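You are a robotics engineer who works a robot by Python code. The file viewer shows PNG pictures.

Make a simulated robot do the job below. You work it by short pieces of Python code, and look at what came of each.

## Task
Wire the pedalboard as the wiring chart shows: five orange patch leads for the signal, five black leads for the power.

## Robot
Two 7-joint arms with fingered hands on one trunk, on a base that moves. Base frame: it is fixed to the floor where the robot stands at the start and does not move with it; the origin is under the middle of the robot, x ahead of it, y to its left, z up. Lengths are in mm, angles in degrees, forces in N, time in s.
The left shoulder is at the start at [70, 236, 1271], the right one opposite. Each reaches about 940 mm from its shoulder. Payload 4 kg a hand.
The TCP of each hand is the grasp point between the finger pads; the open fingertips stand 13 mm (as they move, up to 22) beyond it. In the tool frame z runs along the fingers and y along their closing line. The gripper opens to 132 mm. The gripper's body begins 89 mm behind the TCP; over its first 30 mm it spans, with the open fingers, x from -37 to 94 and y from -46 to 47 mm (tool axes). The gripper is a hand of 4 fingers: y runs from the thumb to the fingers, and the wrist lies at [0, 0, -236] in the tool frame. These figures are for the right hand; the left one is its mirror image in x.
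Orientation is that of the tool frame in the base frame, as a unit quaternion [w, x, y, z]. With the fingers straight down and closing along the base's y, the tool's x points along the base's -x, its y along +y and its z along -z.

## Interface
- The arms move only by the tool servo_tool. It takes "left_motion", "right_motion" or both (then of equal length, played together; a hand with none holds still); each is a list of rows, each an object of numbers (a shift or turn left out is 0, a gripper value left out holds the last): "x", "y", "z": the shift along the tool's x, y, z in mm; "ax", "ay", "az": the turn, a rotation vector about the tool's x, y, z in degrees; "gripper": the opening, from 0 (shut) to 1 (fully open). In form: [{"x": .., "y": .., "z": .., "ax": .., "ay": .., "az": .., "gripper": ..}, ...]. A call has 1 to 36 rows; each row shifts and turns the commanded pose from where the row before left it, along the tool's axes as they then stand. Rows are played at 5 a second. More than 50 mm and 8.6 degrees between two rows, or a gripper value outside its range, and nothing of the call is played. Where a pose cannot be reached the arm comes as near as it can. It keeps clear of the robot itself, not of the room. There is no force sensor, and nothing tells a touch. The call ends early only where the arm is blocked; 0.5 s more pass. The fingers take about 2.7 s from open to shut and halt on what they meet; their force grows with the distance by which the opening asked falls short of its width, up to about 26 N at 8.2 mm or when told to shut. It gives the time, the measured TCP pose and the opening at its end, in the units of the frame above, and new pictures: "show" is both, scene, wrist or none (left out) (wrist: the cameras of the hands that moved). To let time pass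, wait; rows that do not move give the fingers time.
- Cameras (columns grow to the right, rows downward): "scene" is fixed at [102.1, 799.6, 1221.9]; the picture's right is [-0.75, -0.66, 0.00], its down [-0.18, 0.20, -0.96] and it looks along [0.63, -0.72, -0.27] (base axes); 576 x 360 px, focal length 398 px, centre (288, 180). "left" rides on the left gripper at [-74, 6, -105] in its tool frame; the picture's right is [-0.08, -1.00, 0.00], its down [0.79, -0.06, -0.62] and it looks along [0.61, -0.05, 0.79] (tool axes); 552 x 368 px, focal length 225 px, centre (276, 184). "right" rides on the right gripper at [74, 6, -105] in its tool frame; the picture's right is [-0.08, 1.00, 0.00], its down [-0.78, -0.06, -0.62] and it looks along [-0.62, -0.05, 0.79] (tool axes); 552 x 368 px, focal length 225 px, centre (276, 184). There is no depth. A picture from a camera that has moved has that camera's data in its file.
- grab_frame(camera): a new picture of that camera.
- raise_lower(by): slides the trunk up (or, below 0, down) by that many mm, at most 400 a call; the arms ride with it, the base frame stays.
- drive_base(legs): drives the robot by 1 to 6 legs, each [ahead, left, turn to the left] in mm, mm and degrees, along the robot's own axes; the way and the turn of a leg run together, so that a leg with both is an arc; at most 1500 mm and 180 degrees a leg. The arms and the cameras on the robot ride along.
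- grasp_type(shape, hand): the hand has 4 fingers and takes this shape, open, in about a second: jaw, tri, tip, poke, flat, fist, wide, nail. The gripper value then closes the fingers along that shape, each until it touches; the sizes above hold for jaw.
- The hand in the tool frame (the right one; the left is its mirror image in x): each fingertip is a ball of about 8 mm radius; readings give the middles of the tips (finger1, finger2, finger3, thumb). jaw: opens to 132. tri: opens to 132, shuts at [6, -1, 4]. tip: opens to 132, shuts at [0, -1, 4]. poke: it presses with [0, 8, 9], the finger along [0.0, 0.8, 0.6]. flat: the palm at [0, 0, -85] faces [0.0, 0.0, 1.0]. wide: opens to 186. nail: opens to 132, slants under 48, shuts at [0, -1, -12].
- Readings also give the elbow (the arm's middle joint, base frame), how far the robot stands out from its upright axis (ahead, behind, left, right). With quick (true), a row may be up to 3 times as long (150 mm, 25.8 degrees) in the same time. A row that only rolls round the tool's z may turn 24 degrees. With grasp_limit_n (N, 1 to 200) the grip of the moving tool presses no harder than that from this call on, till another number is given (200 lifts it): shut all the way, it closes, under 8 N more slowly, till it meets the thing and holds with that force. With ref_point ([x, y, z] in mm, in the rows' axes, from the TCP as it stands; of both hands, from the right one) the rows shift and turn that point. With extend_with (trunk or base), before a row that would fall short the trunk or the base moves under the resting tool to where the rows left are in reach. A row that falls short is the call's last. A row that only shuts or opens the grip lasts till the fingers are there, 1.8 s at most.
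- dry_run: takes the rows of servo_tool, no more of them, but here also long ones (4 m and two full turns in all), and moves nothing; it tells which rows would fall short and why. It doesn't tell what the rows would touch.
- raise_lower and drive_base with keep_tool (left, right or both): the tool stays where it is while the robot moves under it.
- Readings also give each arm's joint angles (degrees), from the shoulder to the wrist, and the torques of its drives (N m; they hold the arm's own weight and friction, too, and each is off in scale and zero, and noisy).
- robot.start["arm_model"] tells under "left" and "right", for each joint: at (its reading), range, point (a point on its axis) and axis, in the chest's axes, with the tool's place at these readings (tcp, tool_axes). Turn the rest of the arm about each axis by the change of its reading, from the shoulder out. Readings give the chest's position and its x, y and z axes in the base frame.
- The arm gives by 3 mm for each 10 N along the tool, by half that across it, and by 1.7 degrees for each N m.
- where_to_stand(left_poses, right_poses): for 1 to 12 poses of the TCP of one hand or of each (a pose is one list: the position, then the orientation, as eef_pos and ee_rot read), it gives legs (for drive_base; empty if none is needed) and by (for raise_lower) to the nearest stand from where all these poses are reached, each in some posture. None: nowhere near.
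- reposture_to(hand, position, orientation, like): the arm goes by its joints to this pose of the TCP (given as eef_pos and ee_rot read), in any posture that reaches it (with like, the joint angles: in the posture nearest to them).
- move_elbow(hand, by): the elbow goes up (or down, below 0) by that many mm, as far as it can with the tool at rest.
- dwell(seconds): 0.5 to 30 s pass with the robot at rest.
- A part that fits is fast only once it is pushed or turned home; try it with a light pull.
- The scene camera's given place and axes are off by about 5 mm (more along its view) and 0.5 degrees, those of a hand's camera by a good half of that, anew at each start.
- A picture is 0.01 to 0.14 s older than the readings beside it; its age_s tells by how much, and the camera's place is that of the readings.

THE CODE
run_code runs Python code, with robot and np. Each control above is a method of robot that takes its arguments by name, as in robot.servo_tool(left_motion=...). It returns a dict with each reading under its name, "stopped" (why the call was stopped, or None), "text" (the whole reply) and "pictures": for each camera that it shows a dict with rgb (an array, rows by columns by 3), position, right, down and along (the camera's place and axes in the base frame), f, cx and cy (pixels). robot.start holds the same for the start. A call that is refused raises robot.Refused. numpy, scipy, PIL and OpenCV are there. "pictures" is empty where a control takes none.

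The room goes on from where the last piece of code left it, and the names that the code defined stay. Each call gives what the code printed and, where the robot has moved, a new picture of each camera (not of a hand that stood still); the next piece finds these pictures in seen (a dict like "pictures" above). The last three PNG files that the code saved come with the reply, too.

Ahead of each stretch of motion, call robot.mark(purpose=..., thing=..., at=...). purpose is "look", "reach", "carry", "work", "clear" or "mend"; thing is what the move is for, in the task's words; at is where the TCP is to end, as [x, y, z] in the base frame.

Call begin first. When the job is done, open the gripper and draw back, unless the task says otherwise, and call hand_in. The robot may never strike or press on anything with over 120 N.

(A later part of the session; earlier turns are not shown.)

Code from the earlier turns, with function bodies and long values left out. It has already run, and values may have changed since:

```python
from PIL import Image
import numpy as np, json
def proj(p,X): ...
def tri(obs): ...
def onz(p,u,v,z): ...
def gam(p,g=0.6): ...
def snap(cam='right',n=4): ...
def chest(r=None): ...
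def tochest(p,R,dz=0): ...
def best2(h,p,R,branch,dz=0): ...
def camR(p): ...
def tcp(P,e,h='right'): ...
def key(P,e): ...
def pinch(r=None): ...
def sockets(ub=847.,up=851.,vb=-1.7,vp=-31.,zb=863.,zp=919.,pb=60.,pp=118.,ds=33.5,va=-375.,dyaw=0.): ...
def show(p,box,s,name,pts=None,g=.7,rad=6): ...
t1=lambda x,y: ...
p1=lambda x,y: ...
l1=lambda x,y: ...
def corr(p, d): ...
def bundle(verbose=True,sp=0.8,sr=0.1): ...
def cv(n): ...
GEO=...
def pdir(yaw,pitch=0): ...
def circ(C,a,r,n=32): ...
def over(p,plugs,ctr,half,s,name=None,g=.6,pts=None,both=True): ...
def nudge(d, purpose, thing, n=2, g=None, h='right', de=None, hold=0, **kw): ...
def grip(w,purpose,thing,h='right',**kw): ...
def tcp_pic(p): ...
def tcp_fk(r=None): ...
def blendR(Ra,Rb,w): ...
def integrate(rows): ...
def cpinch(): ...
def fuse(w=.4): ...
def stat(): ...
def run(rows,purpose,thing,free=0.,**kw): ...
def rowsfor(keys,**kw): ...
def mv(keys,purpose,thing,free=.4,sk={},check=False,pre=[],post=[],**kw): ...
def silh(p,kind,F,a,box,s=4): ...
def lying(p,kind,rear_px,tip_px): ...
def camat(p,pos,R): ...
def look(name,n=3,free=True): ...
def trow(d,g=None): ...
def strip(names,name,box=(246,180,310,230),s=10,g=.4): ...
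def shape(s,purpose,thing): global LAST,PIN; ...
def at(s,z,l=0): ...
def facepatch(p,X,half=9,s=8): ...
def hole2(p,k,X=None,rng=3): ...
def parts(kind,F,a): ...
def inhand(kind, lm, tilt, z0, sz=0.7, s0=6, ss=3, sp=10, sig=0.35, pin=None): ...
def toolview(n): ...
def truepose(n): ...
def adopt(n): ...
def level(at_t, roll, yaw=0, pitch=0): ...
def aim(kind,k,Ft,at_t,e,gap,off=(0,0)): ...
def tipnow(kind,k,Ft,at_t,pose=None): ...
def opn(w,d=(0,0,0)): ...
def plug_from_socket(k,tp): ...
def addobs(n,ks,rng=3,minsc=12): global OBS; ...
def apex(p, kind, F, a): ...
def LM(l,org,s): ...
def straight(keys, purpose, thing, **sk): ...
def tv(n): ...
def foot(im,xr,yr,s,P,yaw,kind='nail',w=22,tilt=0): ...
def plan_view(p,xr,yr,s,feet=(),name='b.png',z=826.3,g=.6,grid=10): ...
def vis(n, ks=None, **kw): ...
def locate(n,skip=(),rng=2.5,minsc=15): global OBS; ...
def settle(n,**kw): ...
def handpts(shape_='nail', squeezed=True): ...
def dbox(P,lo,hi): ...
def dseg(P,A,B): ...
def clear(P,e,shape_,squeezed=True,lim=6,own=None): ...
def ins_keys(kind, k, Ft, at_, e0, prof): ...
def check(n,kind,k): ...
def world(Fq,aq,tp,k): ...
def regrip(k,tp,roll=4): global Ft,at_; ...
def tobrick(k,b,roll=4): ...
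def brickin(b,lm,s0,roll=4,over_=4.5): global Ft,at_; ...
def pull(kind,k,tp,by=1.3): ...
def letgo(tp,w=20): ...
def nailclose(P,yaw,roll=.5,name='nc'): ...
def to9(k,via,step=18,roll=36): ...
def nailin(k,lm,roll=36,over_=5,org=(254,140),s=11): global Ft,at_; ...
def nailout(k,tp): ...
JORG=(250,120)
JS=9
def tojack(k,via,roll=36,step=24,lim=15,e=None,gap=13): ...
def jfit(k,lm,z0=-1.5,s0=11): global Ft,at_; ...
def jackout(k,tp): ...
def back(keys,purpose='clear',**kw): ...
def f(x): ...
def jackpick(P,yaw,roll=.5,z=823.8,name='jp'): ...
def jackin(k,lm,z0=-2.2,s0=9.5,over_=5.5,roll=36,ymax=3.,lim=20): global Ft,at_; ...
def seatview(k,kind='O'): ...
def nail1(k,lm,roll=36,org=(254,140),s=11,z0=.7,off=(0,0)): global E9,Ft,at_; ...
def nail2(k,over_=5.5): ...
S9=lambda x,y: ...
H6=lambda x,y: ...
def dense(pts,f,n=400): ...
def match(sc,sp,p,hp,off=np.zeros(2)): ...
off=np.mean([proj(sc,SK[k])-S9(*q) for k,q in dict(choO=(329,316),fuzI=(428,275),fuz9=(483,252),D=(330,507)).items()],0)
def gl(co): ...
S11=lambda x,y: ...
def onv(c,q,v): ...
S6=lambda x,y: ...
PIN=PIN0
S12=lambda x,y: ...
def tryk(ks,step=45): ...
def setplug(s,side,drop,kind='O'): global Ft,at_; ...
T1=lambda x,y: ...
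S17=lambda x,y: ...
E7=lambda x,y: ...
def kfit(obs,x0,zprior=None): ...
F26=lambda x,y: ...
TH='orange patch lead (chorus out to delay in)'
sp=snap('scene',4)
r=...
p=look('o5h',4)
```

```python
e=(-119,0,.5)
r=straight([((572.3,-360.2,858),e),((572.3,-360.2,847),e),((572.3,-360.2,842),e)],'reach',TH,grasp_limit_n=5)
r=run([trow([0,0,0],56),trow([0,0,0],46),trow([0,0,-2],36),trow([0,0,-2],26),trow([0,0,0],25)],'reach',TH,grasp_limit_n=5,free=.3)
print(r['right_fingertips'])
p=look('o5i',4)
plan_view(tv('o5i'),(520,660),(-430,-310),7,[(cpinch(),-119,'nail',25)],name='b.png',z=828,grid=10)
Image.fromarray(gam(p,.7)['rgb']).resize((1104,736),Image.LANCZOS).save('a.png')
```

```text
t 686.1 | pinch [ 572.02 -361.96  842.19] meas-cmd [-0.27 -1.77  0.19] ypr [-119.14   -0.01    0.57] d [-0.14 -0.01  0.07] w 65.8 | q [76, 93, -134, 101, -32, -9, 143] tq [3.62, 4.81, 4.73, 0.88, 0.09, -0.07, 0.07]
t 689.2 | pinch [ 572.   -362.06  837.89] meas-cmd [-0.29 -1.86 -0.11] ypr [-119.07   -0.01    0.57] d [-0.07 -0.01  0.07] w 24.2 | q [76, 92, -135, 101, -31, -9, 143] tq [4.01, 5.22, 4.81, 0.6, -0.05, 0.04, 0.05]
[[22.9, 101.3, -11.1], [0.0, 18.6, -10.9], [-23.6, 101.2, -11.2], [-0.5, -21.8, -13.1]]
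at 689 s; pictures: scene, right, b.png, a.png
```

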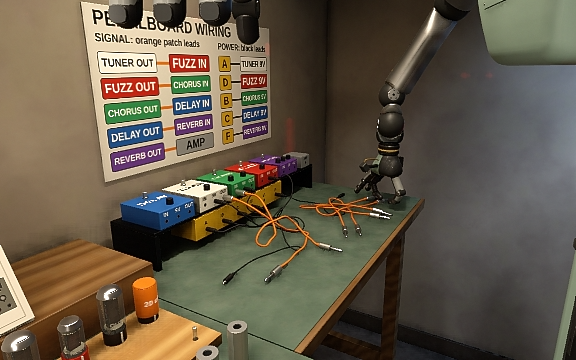

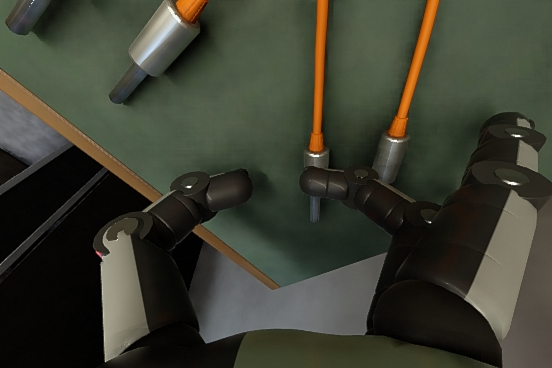

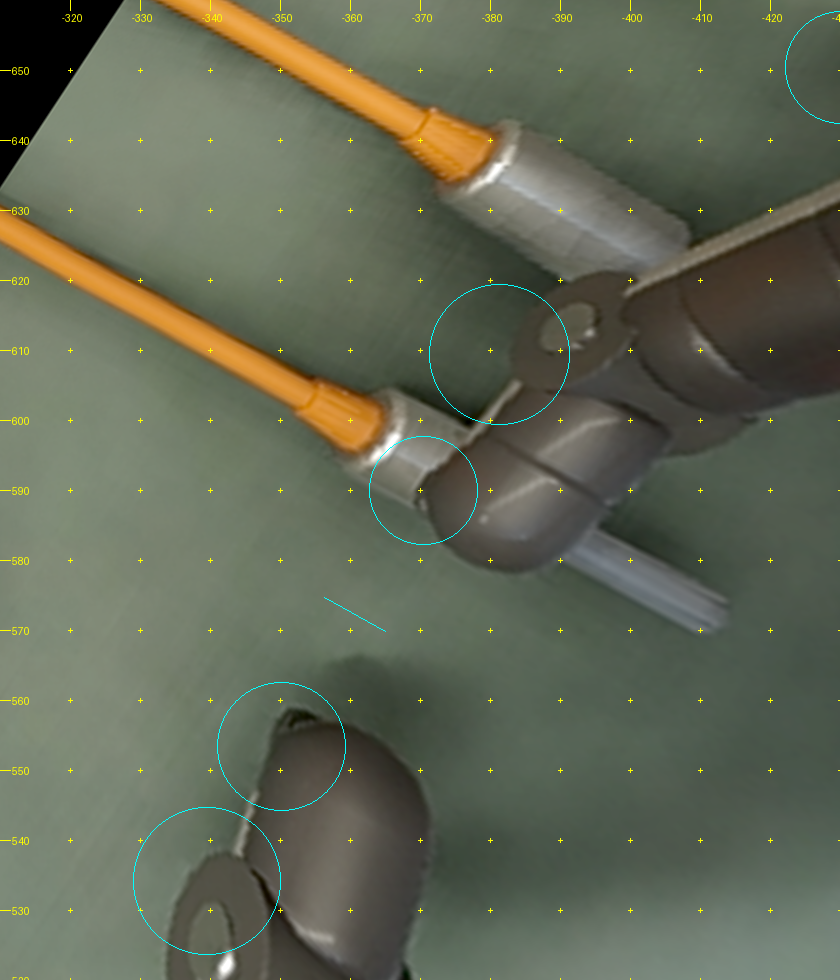

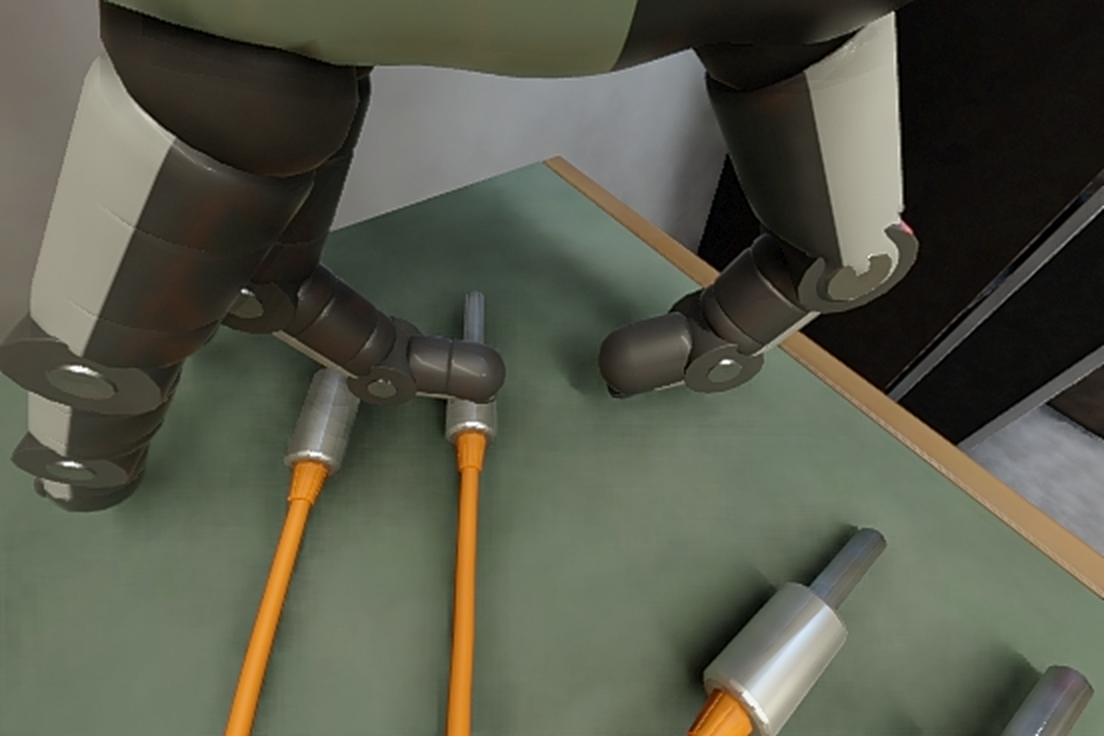

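```python
T0=np.array([593.4,-371.6]);lv=np.array([.879,-.477]);e=(-119,0,.5)
def sweep(steps,purpose):
    rows=[];P=cpinch()
    for s_,z,g in steps:
        Q=np.r_[T0+lv*s_,z];rows.append(trow(Q-P,g));P=Q
    return run(rows,purpose,TH,grasp_limit_n=5)
r=sweep([(-22,846,36),(-19,850,47),(-17.5,850,56),(-17.5,847,56),(-17.5,843,56),(-17.5,840.5,56)],'mend')
print(r['right_fingertips'])
p=look('o5j',3)
Image.fromarray(gam(p,.7)['rgb']).resize((1104,736),Image.LANCZOS).save('a.png')
```

```text
t 691.0 | pinch [ 578.5  -363.22  839.39] meas-cmd [ 0.48  0.02 -1.11] ypr [-119.07   -0.01    0.57] d [-0.04  0.04  0.06] w 53.9 | q [76, 92, -134, 100, -32, -8, 143] tq [4.75, 5.88, 4.92, 0.77, -0.08, -0.08, 0.08]
[[23.3, 101.7, -11.4], [0.4, 36.7, -6.6], [-22.9, 102.7, -11.9], [0.1, -36.8, -8.1]]
at 691 s; pictures: scene, right, a.png
```

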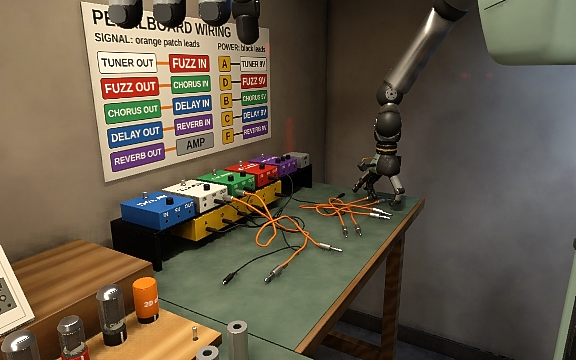

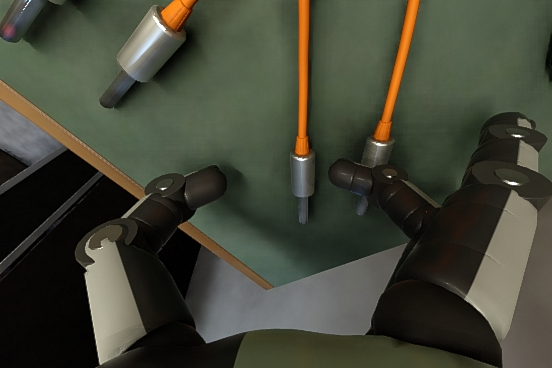

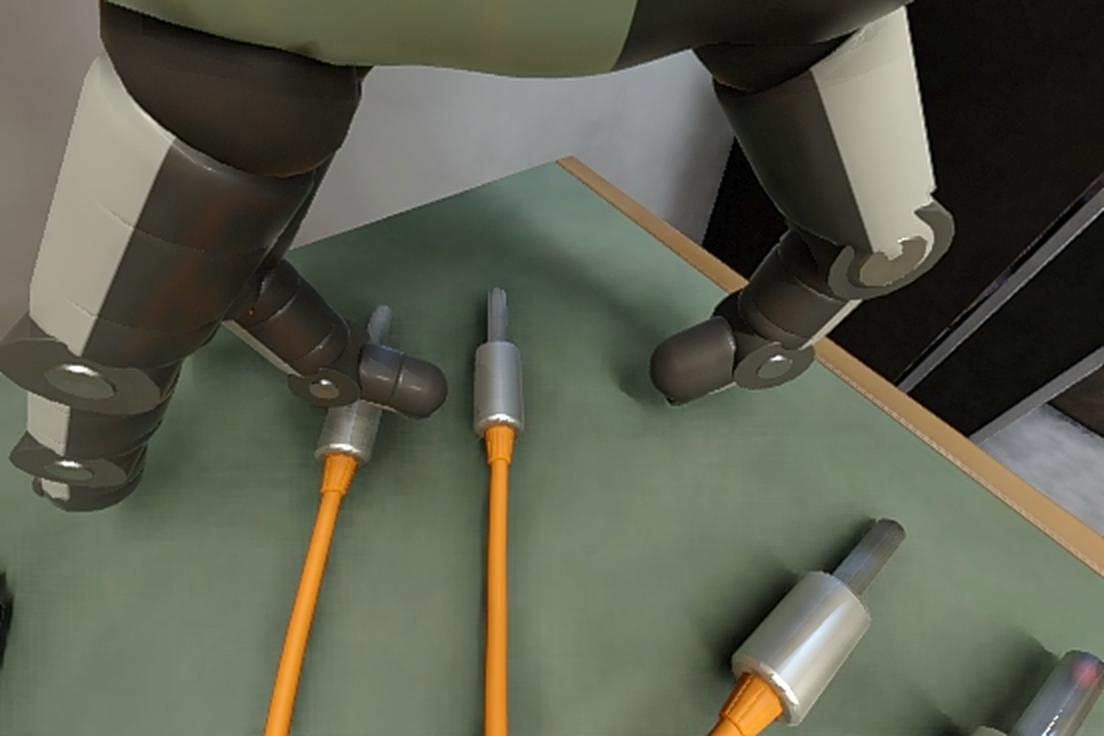

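```python
r=sweep([(-21,840.3,62),(-25,840.3,68),(-26,840.3,68),(-34,840,68),(-45,839.5,68),(-54,839.5,68),(-56,839.5,68),(-47,842,56),(-38,842,44),(-30,841,33),(-26.5,840,25),(-26.5,840,25)],'reach')
print(r['right_fingertips']);fuse(.3)
p=look('o5k',4)
plan_view(tv('o5k'),(520,660),(-430,-310),7,[(cpinch(),-119,'nail',25)],name='b.png',z=828,grid=10)
Image.fromarray(gam(p,.7)['rgb']).resize((1104,736),Image.LANCZOS).save('a.png')
```

```text
t 693.9 | pinch [ 570.09 -360.37  839.39] meas-cmd [-0.01 -1.42 -0.61] ypr [-119.07   -0.01    0.57] d [-0.04  0.05  0.06] w 31.0 | q [72, 92, -131, 101, -30, -9, 144] tq [4.2, 7.0, 4.62, 0.93, 0.02, -0.01, 0.07]
[[22.8, 100.0, -10.0], [0.6, 22.5, -12.6], [-23.3, 100.6, -11.0], [-0.4, -24.0, -13.2]]
at 694 s; pictures: scene, right, b.png, a.png
```

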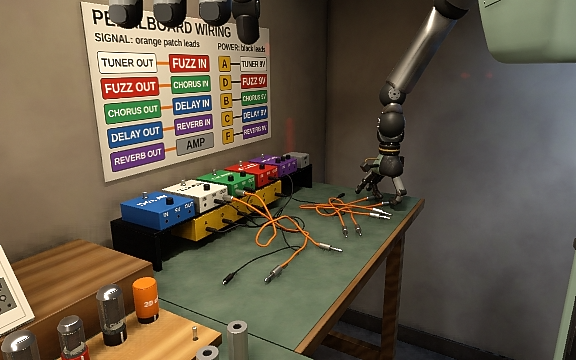

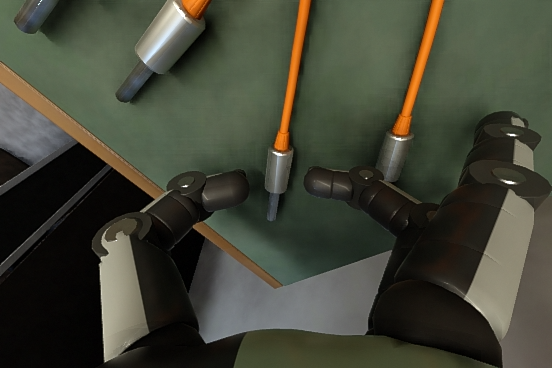

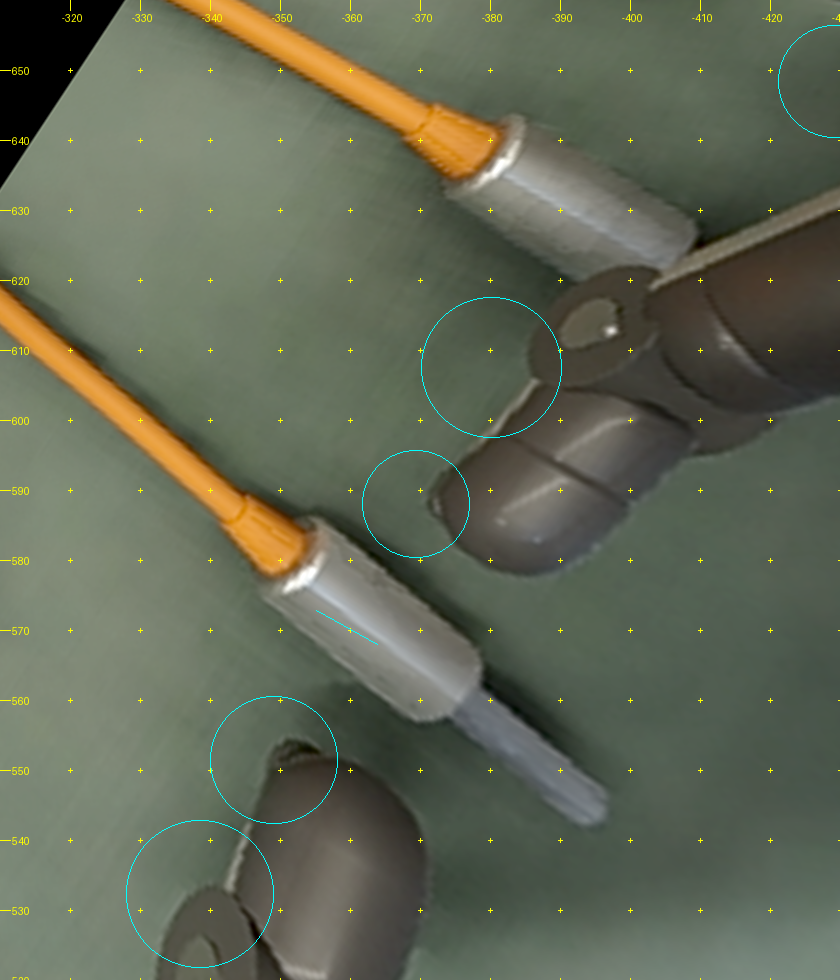

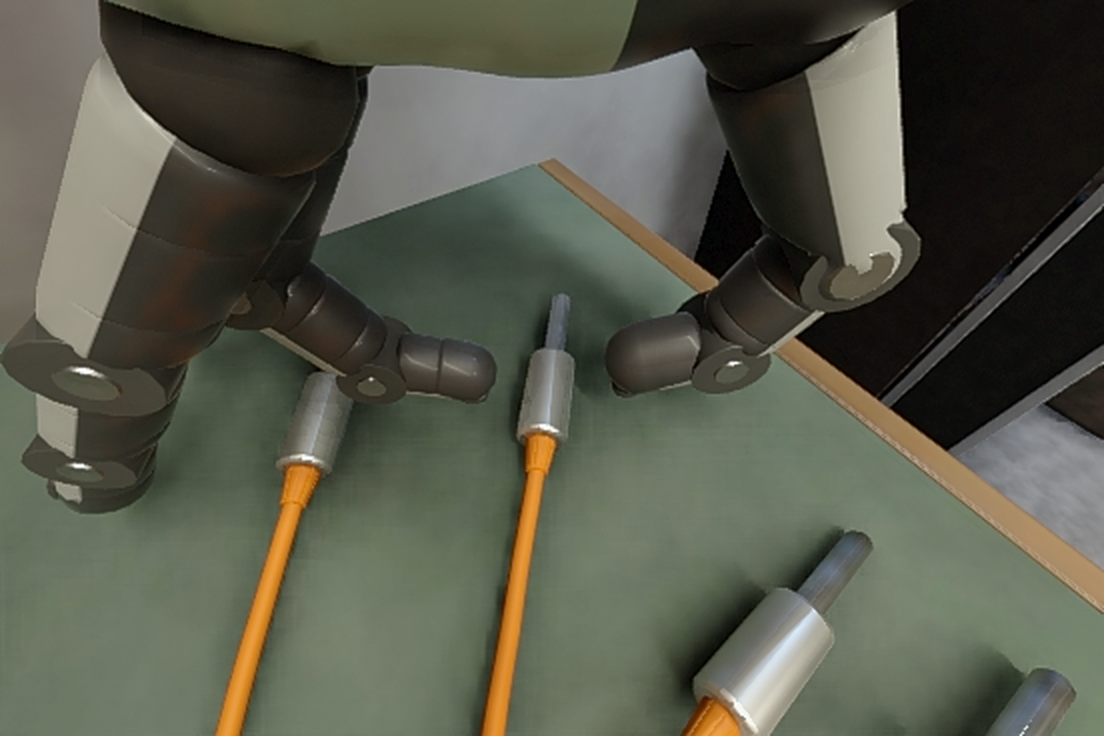

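```python
tryk([((575,-359.2,824),(-128,0,.5))])
r=straight([((574,-359.2,838),(-124,0,.5))],'reach',TH,grasp_limit_n=5)
ok=jackpick((575.0,-359.4),-128,.5,name='o5p');print(ok)
```

```text
4 every row is in reach
t 694.6 | pinch [ 573.92 -360.32  837.19] meas-cmd [-0.09 -1.11 -0.81] ypr [-123.84   -0.      0.41] d [ 0.16 -0.   -0.09] w 25.7 | q [71, 91, -131, 100, -30, -9, 149] tq [3.97, 7.77, 4.75, 0.56, 0.04, -0.1, -0.04]
t 695.7 | pinch [ 574.73 -358.96  825.89] meas-cmd [-0.29  0.43  2.09] ypr [-127.66    0.14    0.45] d [ 0.34  0.14 -0.05] w 25.4 | q [70, 89, -132, 98, -28, -8, 154] tq [4.13, 6.82, 3.68, 0.02, -0.27, 0.05, 0.0]
t 696.6 | pinch [ 574.72 -359.49  825.99] meas-cmd [-0.28 -0.08  2.19] ypr [-127.66   -0.01    0.41] d [ 0.34 -0.01 -0.09] w 11.0 | q [70, 89, -132, 98, -28, -8, 154] tq [4.59, 7.67, 3.73, 0.62, -0.23, 0.14, 0.03]
t 697.8 | pinch [ 575.16 -361.01  853.2 ] meas-cmd [ 0.13 -1.59 -0.61] ypr [-127.81    0.02    0.26] d [ 0.19  0.02 -0.24] w 9.0 | q [72, 94, -128, 102, -34, -9, 152] tq [4.31, 6.5, 4.82, 0.31, -0.07, 0.11, 0.06]
[[22.8, 83.9, 0.9], [-0.4, 10.6, -11.5], [-23.5, 89.6, -1.9], [-0.9, -15.2, -13.0]]
True
at 698 s; pictures: scene, right, a.png
```

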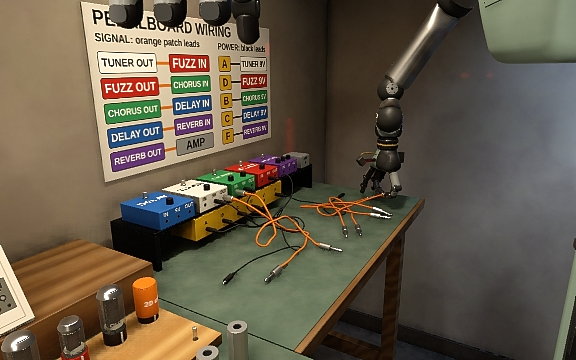

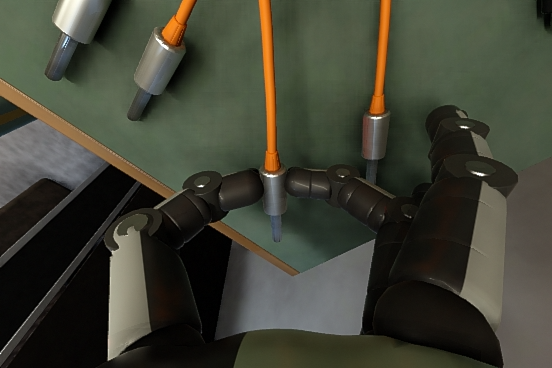

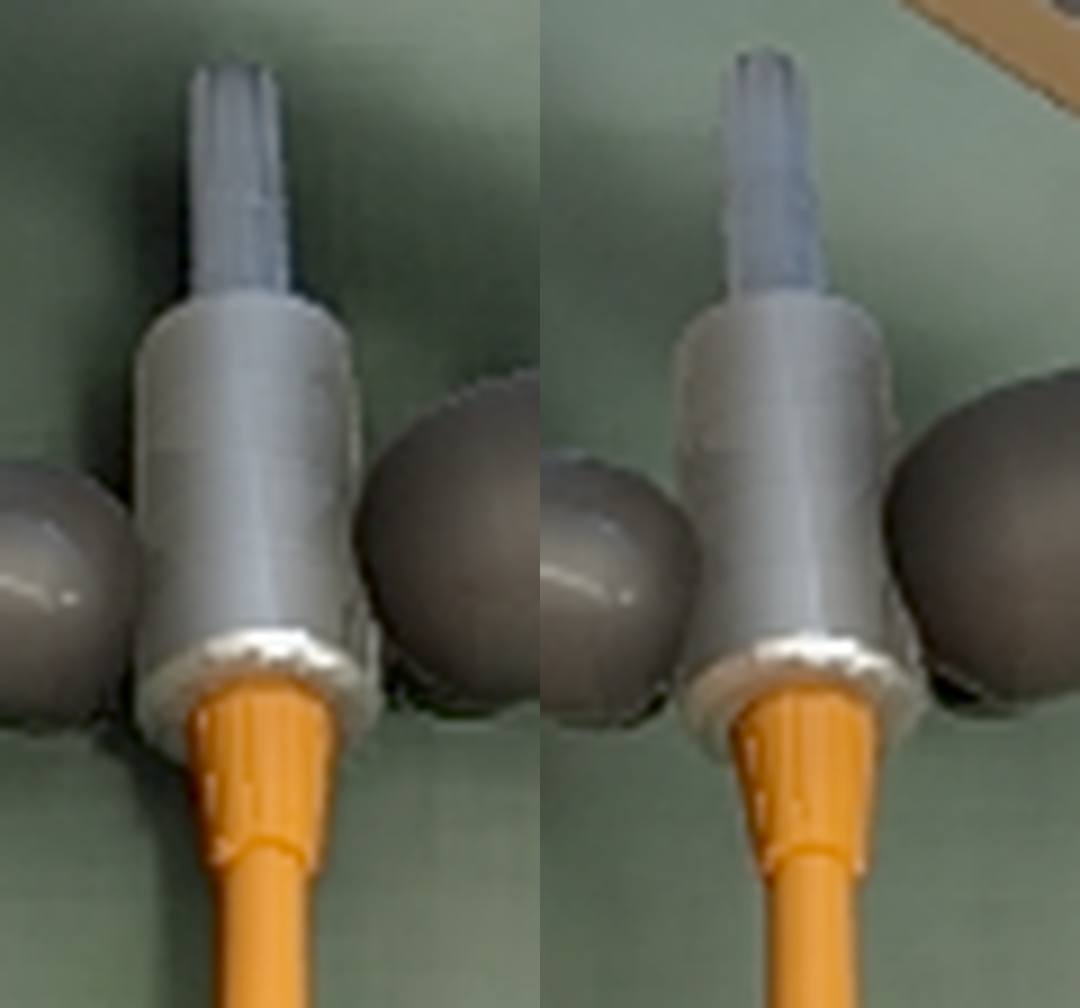

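```python
Ft,at_=inhand('O',LM([(223,46),(237,294),(264,677),(274,846)],JORG,JS),0,-2.5,sz=1,s0=9,ss=2)
r=mv([((555,-410,900),(-122,12,0)),((545,-480,1010),(-118,25,0))],'carry',TH,check=True,step=24,sk=dict(grasp_limit_n=10))
sp=snap('scene',4);show(sp,(280,110,440,250),7,'a.png',g=.7)
p=look('o5x',3);Image.fromarray(gam(p,.7)['rgb']).resize((1104,736),Image.LANCZOS).save('b.png')
```

```text
s,side,drop,pitch,yaw [ 9.26 -0.23 -2.28  1.87 -1.62] sd [0.63 0.11 0.81 0.58 0.24] res [-0.2  0.1  0.3 -0.4 -0.   0.6 -0.1 -0.3]
t 700.4 | pinch [ 543.21 -480.42 1008.76] meas-cmd [-1.79 -0.45 -1.23] ypr [-118.05   25.09    0.13] d [-0.05  0.09  0.13] w 7.5 | q [65, 106, -96, 108, -79, -18, 143] tq [3.07, 8.74, 7.26, -0.48, -0.86, -0.26, 0.11]
at 702 s; pictures: scene, right, a.png, b.png
```

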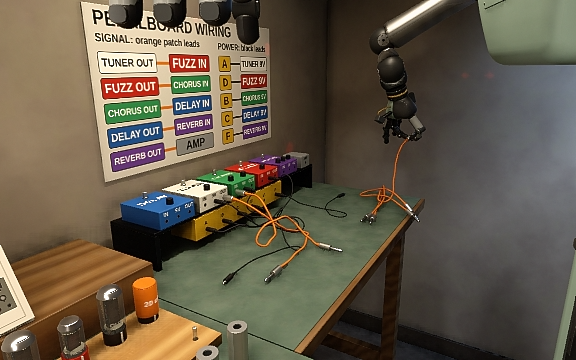

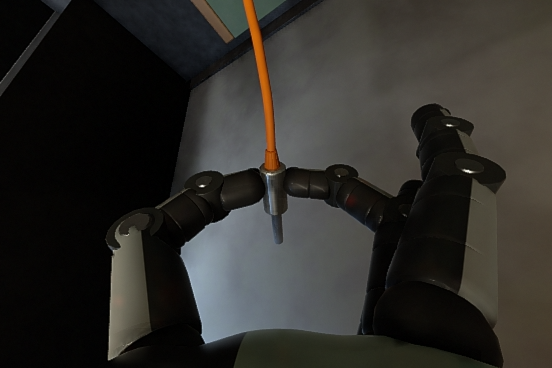

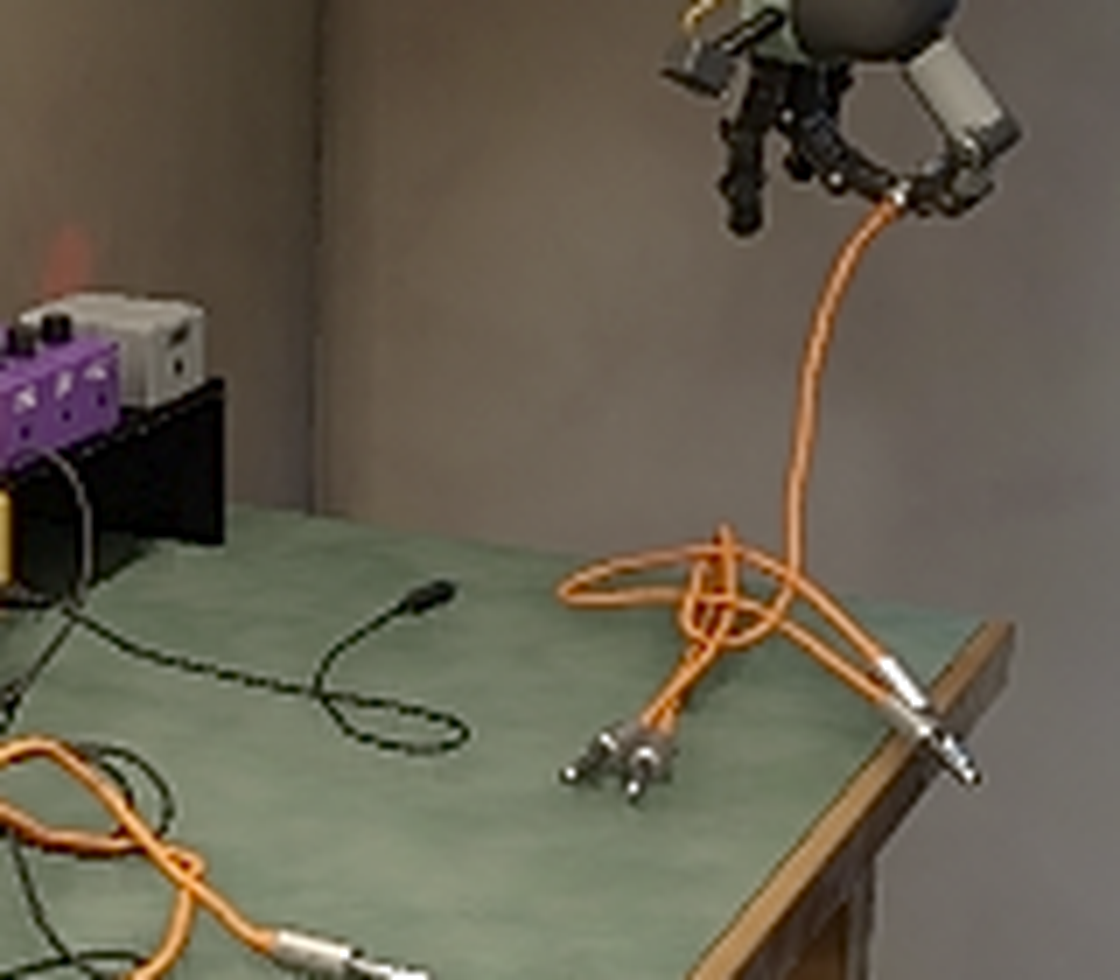

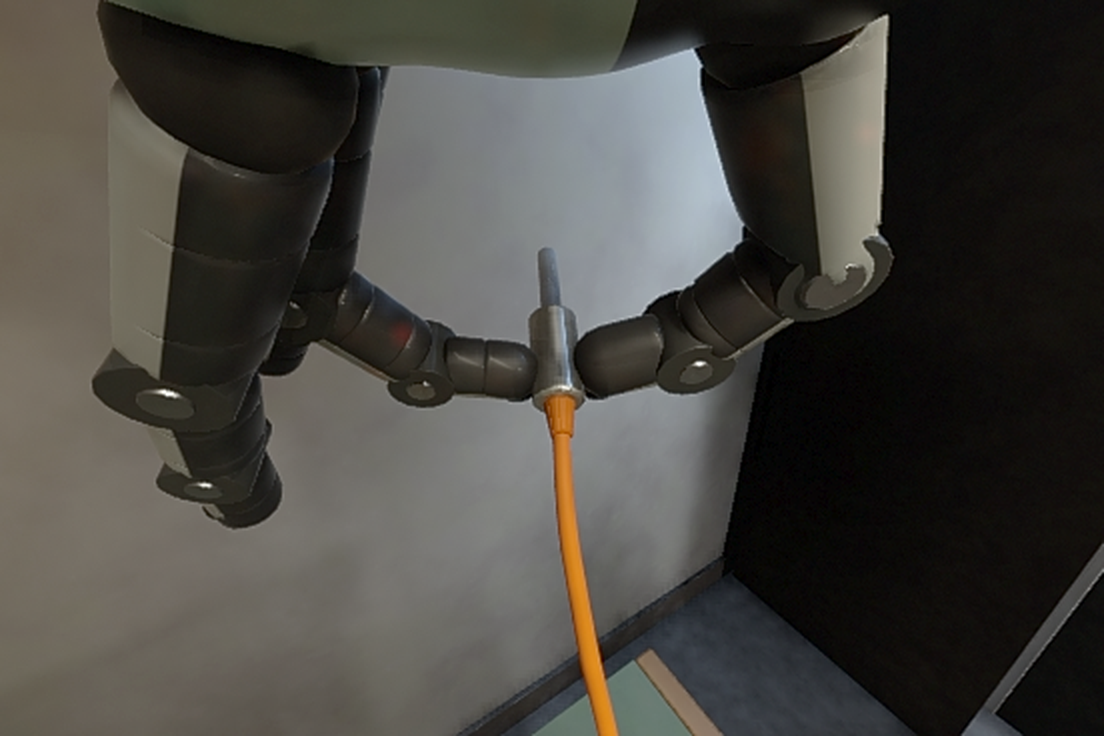

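```python
show(sp,(350,170,430,235),14,'a.png',g=.7)
print(off)
def S(x,y,z,box=(280,110),s=7):return onz(sp,box[0]+x/s+off[0]*0,box[1]+y/s+off[1]*0,z).round(0)
for n,(x,y,z) in dict(o3tip1=(568,775,825),o3tip2=(634,790,825),o3r1=(640,725,828),o4tip=(975,778,820),o4r=(885,700,835),o4br=(885,660,845),o4bight=(560,595,835),knot=(720,620,835),corner=(1000,622,821.3),edge=(700,965,821.3),K4=(430,597,826),K4loop=(465,735,823),redge=(320,515,821.3)).items():print(n,S(x,y,z))
print(proj(sp,cpinch()),(280+900/7,110+195/7))
```

```text
[0.12 0.68]
o3tip1 [ 590. -208.  825.]
o3tip2 [ 563. -206.  825.]
o3r1 [ 582. -267.  828.]
o4tip [ 456. -297.  820.]
o4r [ 500. -327.  835.]
o4br [ 506. -347.  845.]
o4bight [ 663. -393.  835.]
knot [ 589. -395.  835.]
corner [ 490. -497.  821.]
edge [496. -75. 821.]
K4 [ 724. -387.  826.]
K4loop [ 644. -234.  823.]
redge [ 833. -501.  821.]
[409.16 139.83] (408.57142857142856, 137.85714285714286)
at 702 s; pictures: a.png
```

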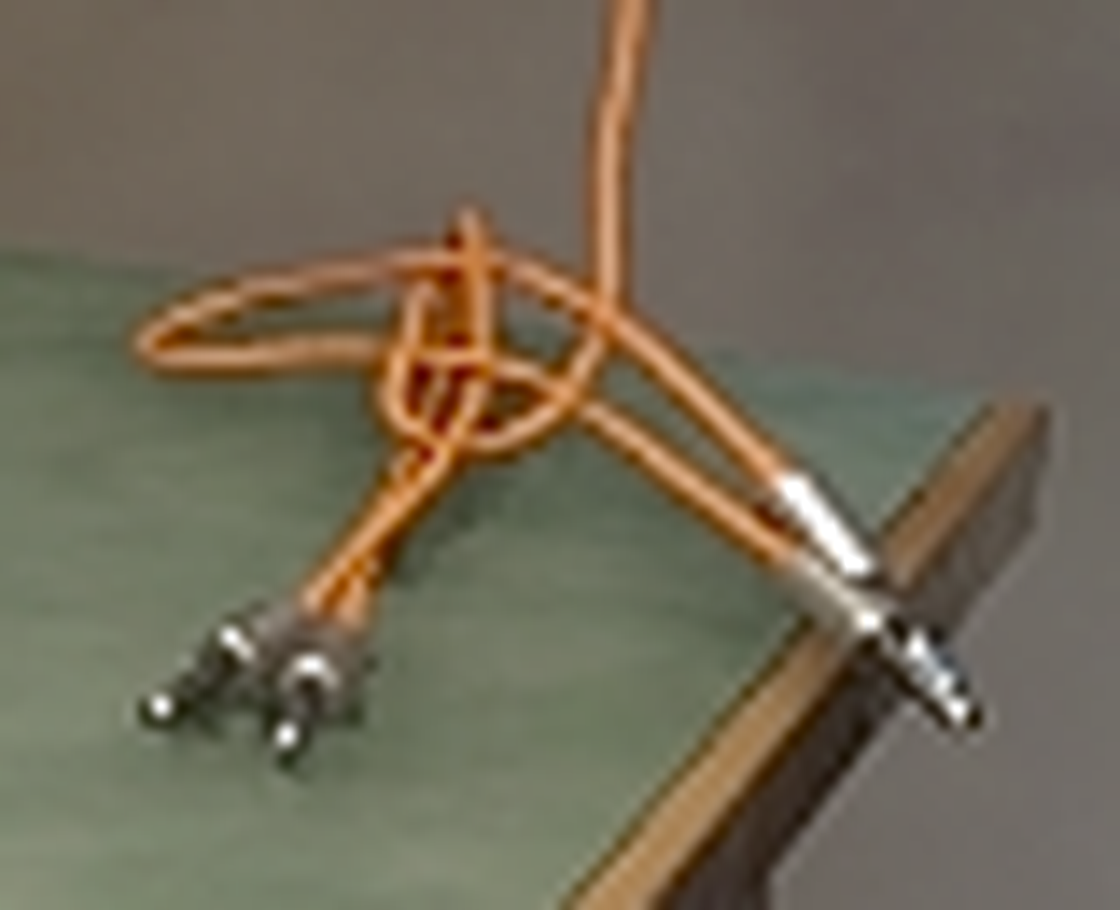

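```python
r=mv([((590,-420,1050),(-95,15,0)),((660,-290,1110),(-50,0,0))],'carry',TH,check=True,step=24,sk=dict(grasp_limit_n=10))
sp=snap('scene',4);show(sp,(280,90,440,250),6.5,'a.png',g=.7)
p=look('o5x',3);Image.fromarray(gam(p,.7)['rgb']).resize((1104,736),Image.LANCZOS).save('b.png')
```

```text
t 706.4 | pinch [ 659.92 -288.81 1110.5 ] meas-cmd [-0.11  1.23  0.49] ypr [-50.05  -0.22  -0.08] d [-0.05 -0.22 -0.08] w 6.5 | q [28, 105, -39, 119, -74, 7, 92] tq [6.77, 16.19, 8.3, -1.06, 0.21, 0.14, 0.09]
at 706 s; pictures: scene, right, a.png, b.png
```

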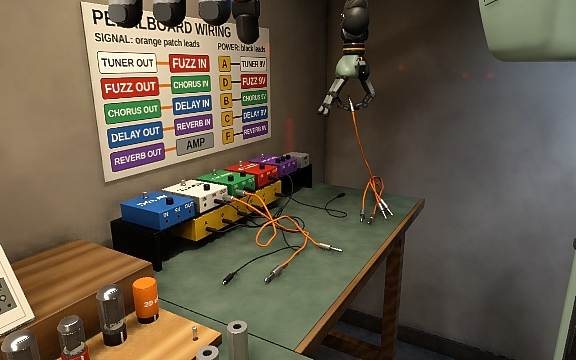

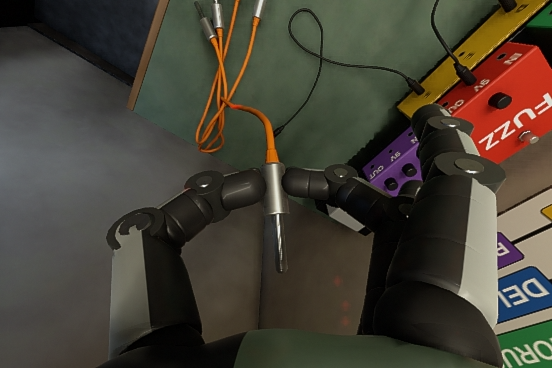

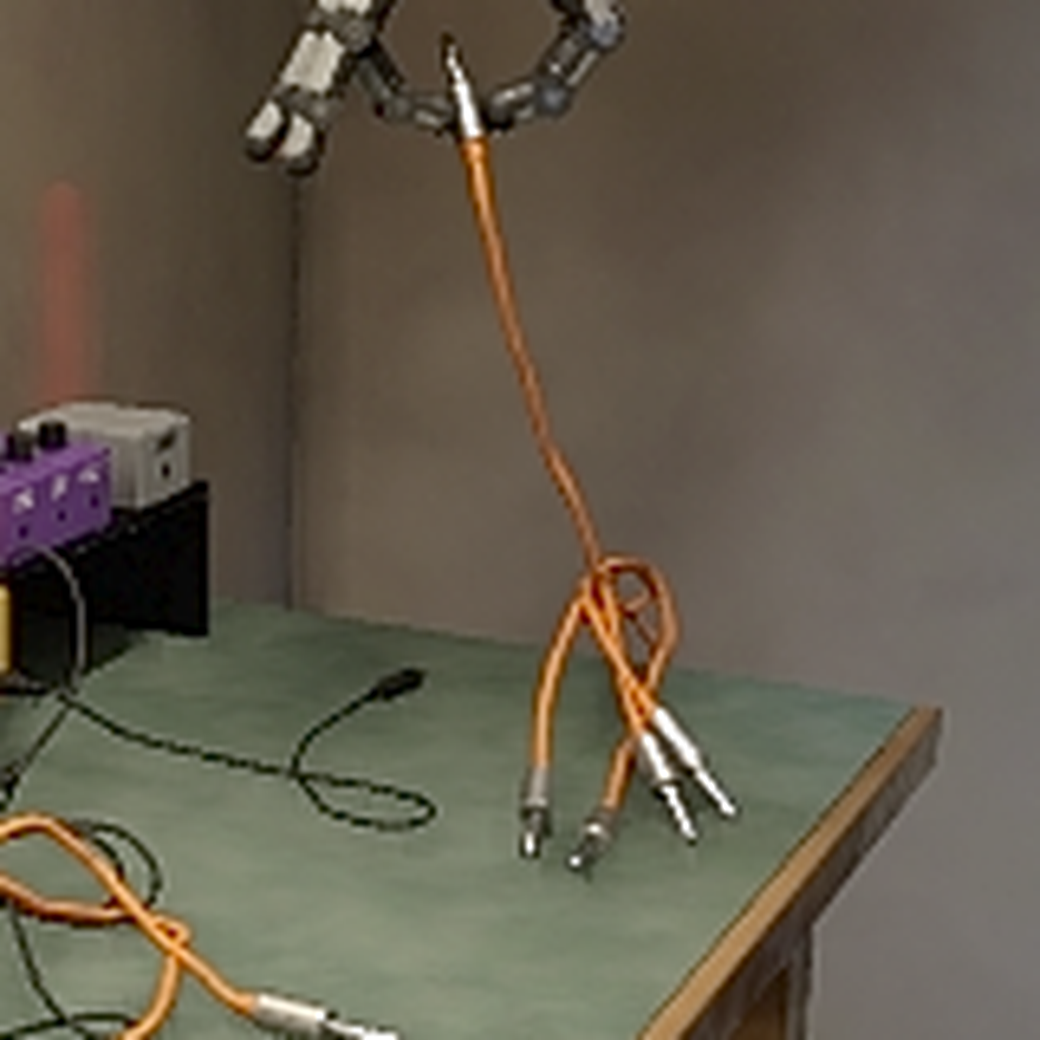

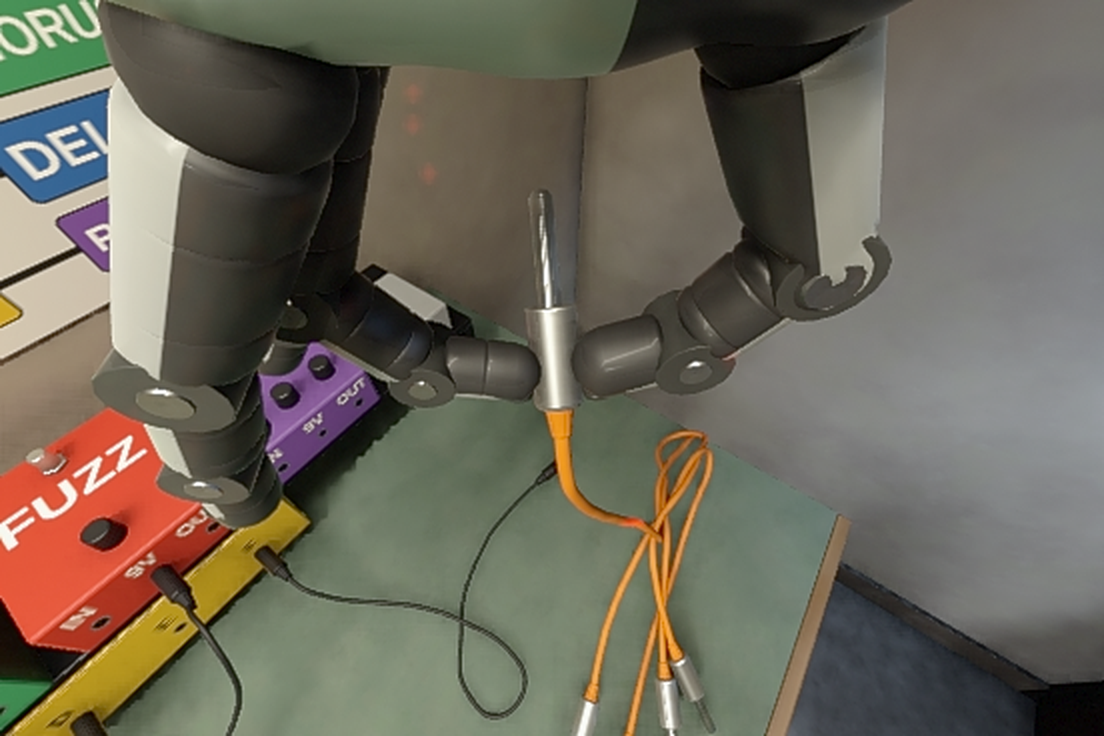

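```python
show(p,(270,200,380,368),6,'b.png',g=.7)
show(sp,(350,155,400,230),14,'a.png',g=.7)
show(p,(250,85,310,232),7,'c.png',g=.6)
```

```text
at 706 s; pictures: b.png, a.png, c.png
```

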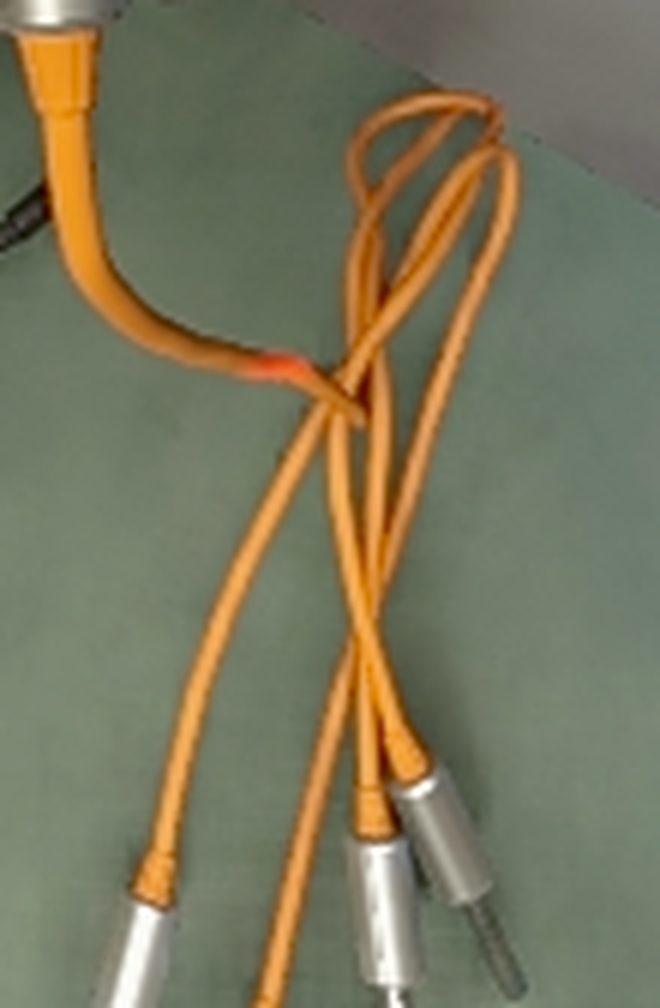

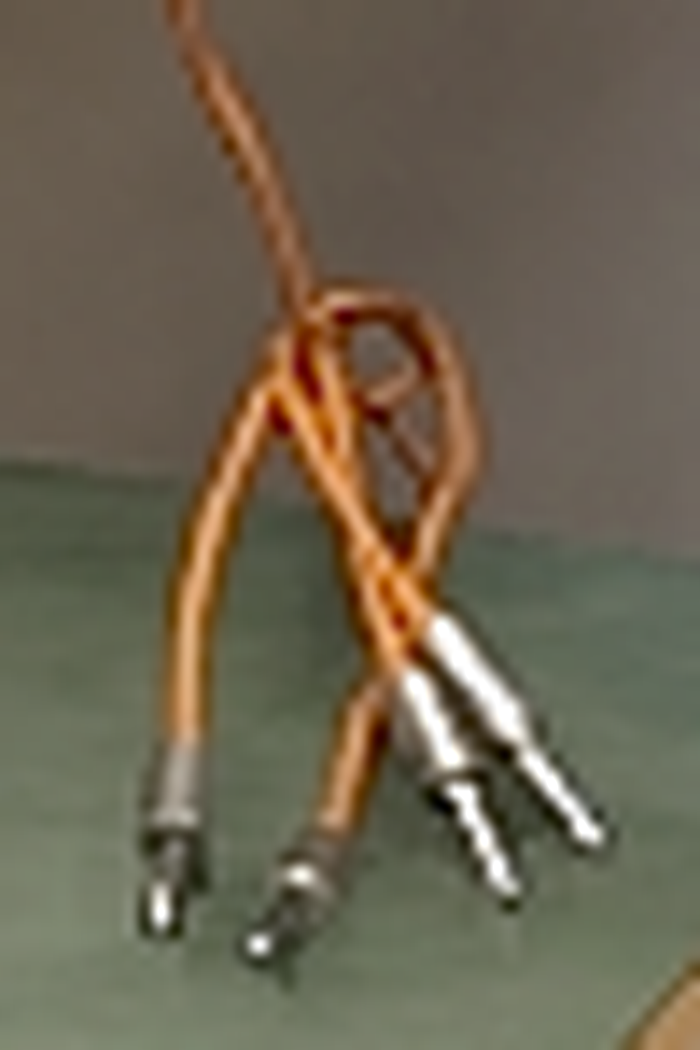

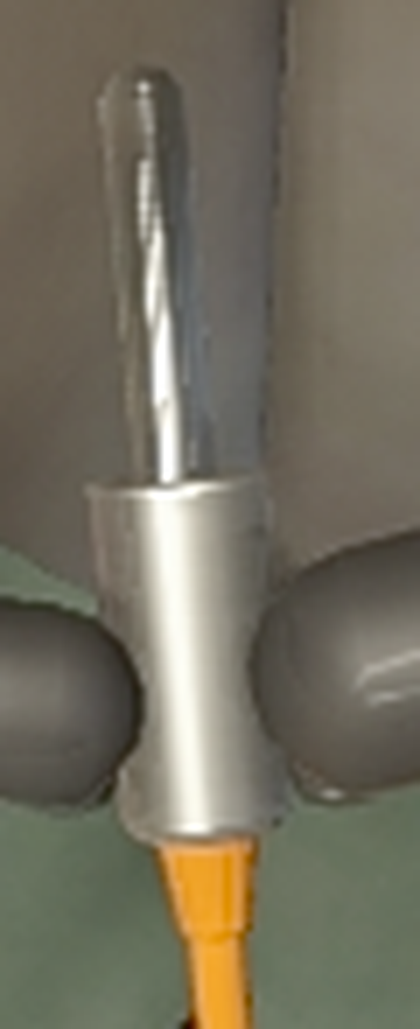

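```python
h=tv('o5x')
def H(x,y):return (h,270+x/6,200+y/6)
def Sx(x,y):return (sp,350+x/14-off[0],155+y/14-off[1])
print('cross',tri([H(345,405),Sx(310,330)]))
print('o3a rear',tri([H(148,900),Sx(183,745)]))
print('o4 r1',tri([H(378,838),Sx(408,672)]),'o4 r2',tri([H(413,780),Sx(438,618)]),'tip',tri([H(512,992),Sx(600,845)]))
print('bight',tri([H(500,148),Sx(455,370)]),tri([H(490,105),Sx(430,470)]))
inhand('O',LM([(137,66),(175,478),(208,840),(218,938)],(250,85),7),0,-2.5,sz=2,s0=9,ss=3,sp=60)
```

```text
cross (array([ 615.19, -346.87,  908.77]), [3.0, 3.0])
o3a rear (array([ 602.96, -251.41,  847.15]), [0.6, 0.6])
o4 r1 (array([ 569.18, -288.39,  857.41]), [0.5, 0.5]) o4 r2 (array([ 568.16, -300.91,  865.38]), [1.2, 1.2]) tip (array([ 527.92, -285.48,  828.72]), [1.3, 1.3])
bight (array([ 612.89, -446.85,  875.67]), [3.1, 3.1]) (array([ 623.86, -479.26,  842.22]), [0.1, 0.1])
s,side,drop,pitch,yaw [ 9.48  0.3  -3.13 53.56  4.69] sd [0.13 0.13 0.58 2.59 0.59] res [ 0.  -0.2 -0.1  0.8 -0.  -1.5  0.1  0.9]
at 706 s; pictures: none, as the robot has not moved
```

```python
r=mv([((655,-305,1180),(-35,0,0)),((650,-305,1245),(-25,0,0))],'carry',TH,check=True,step=20,sk=dict(grasp_limit_n=10))
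sp=snap('scene',4);show(sp,(290,50,420,240),5.5,'a.png',g=.7)
p=look('o5x',3);show(p,(200,80,400,368),3.6,'b.png',g=.7)
```

```text
t 708.7 | pinch [ 649.62 -303.79 1245.9 ] meas-cmd [-0.38  1.19  0.9 ] ypr [-24.89   0.13  -0.1 ] d [ 0.11  0.13 -0.1 ] w 6.4 | q [19, 130, -27, 121, -67, 30, 67] tq [4.8, 15.45, 7.61, -4.15, 0.05, 0.17, 0.07]
at 710 s; pictures: scene, right, a.png, b.png
```

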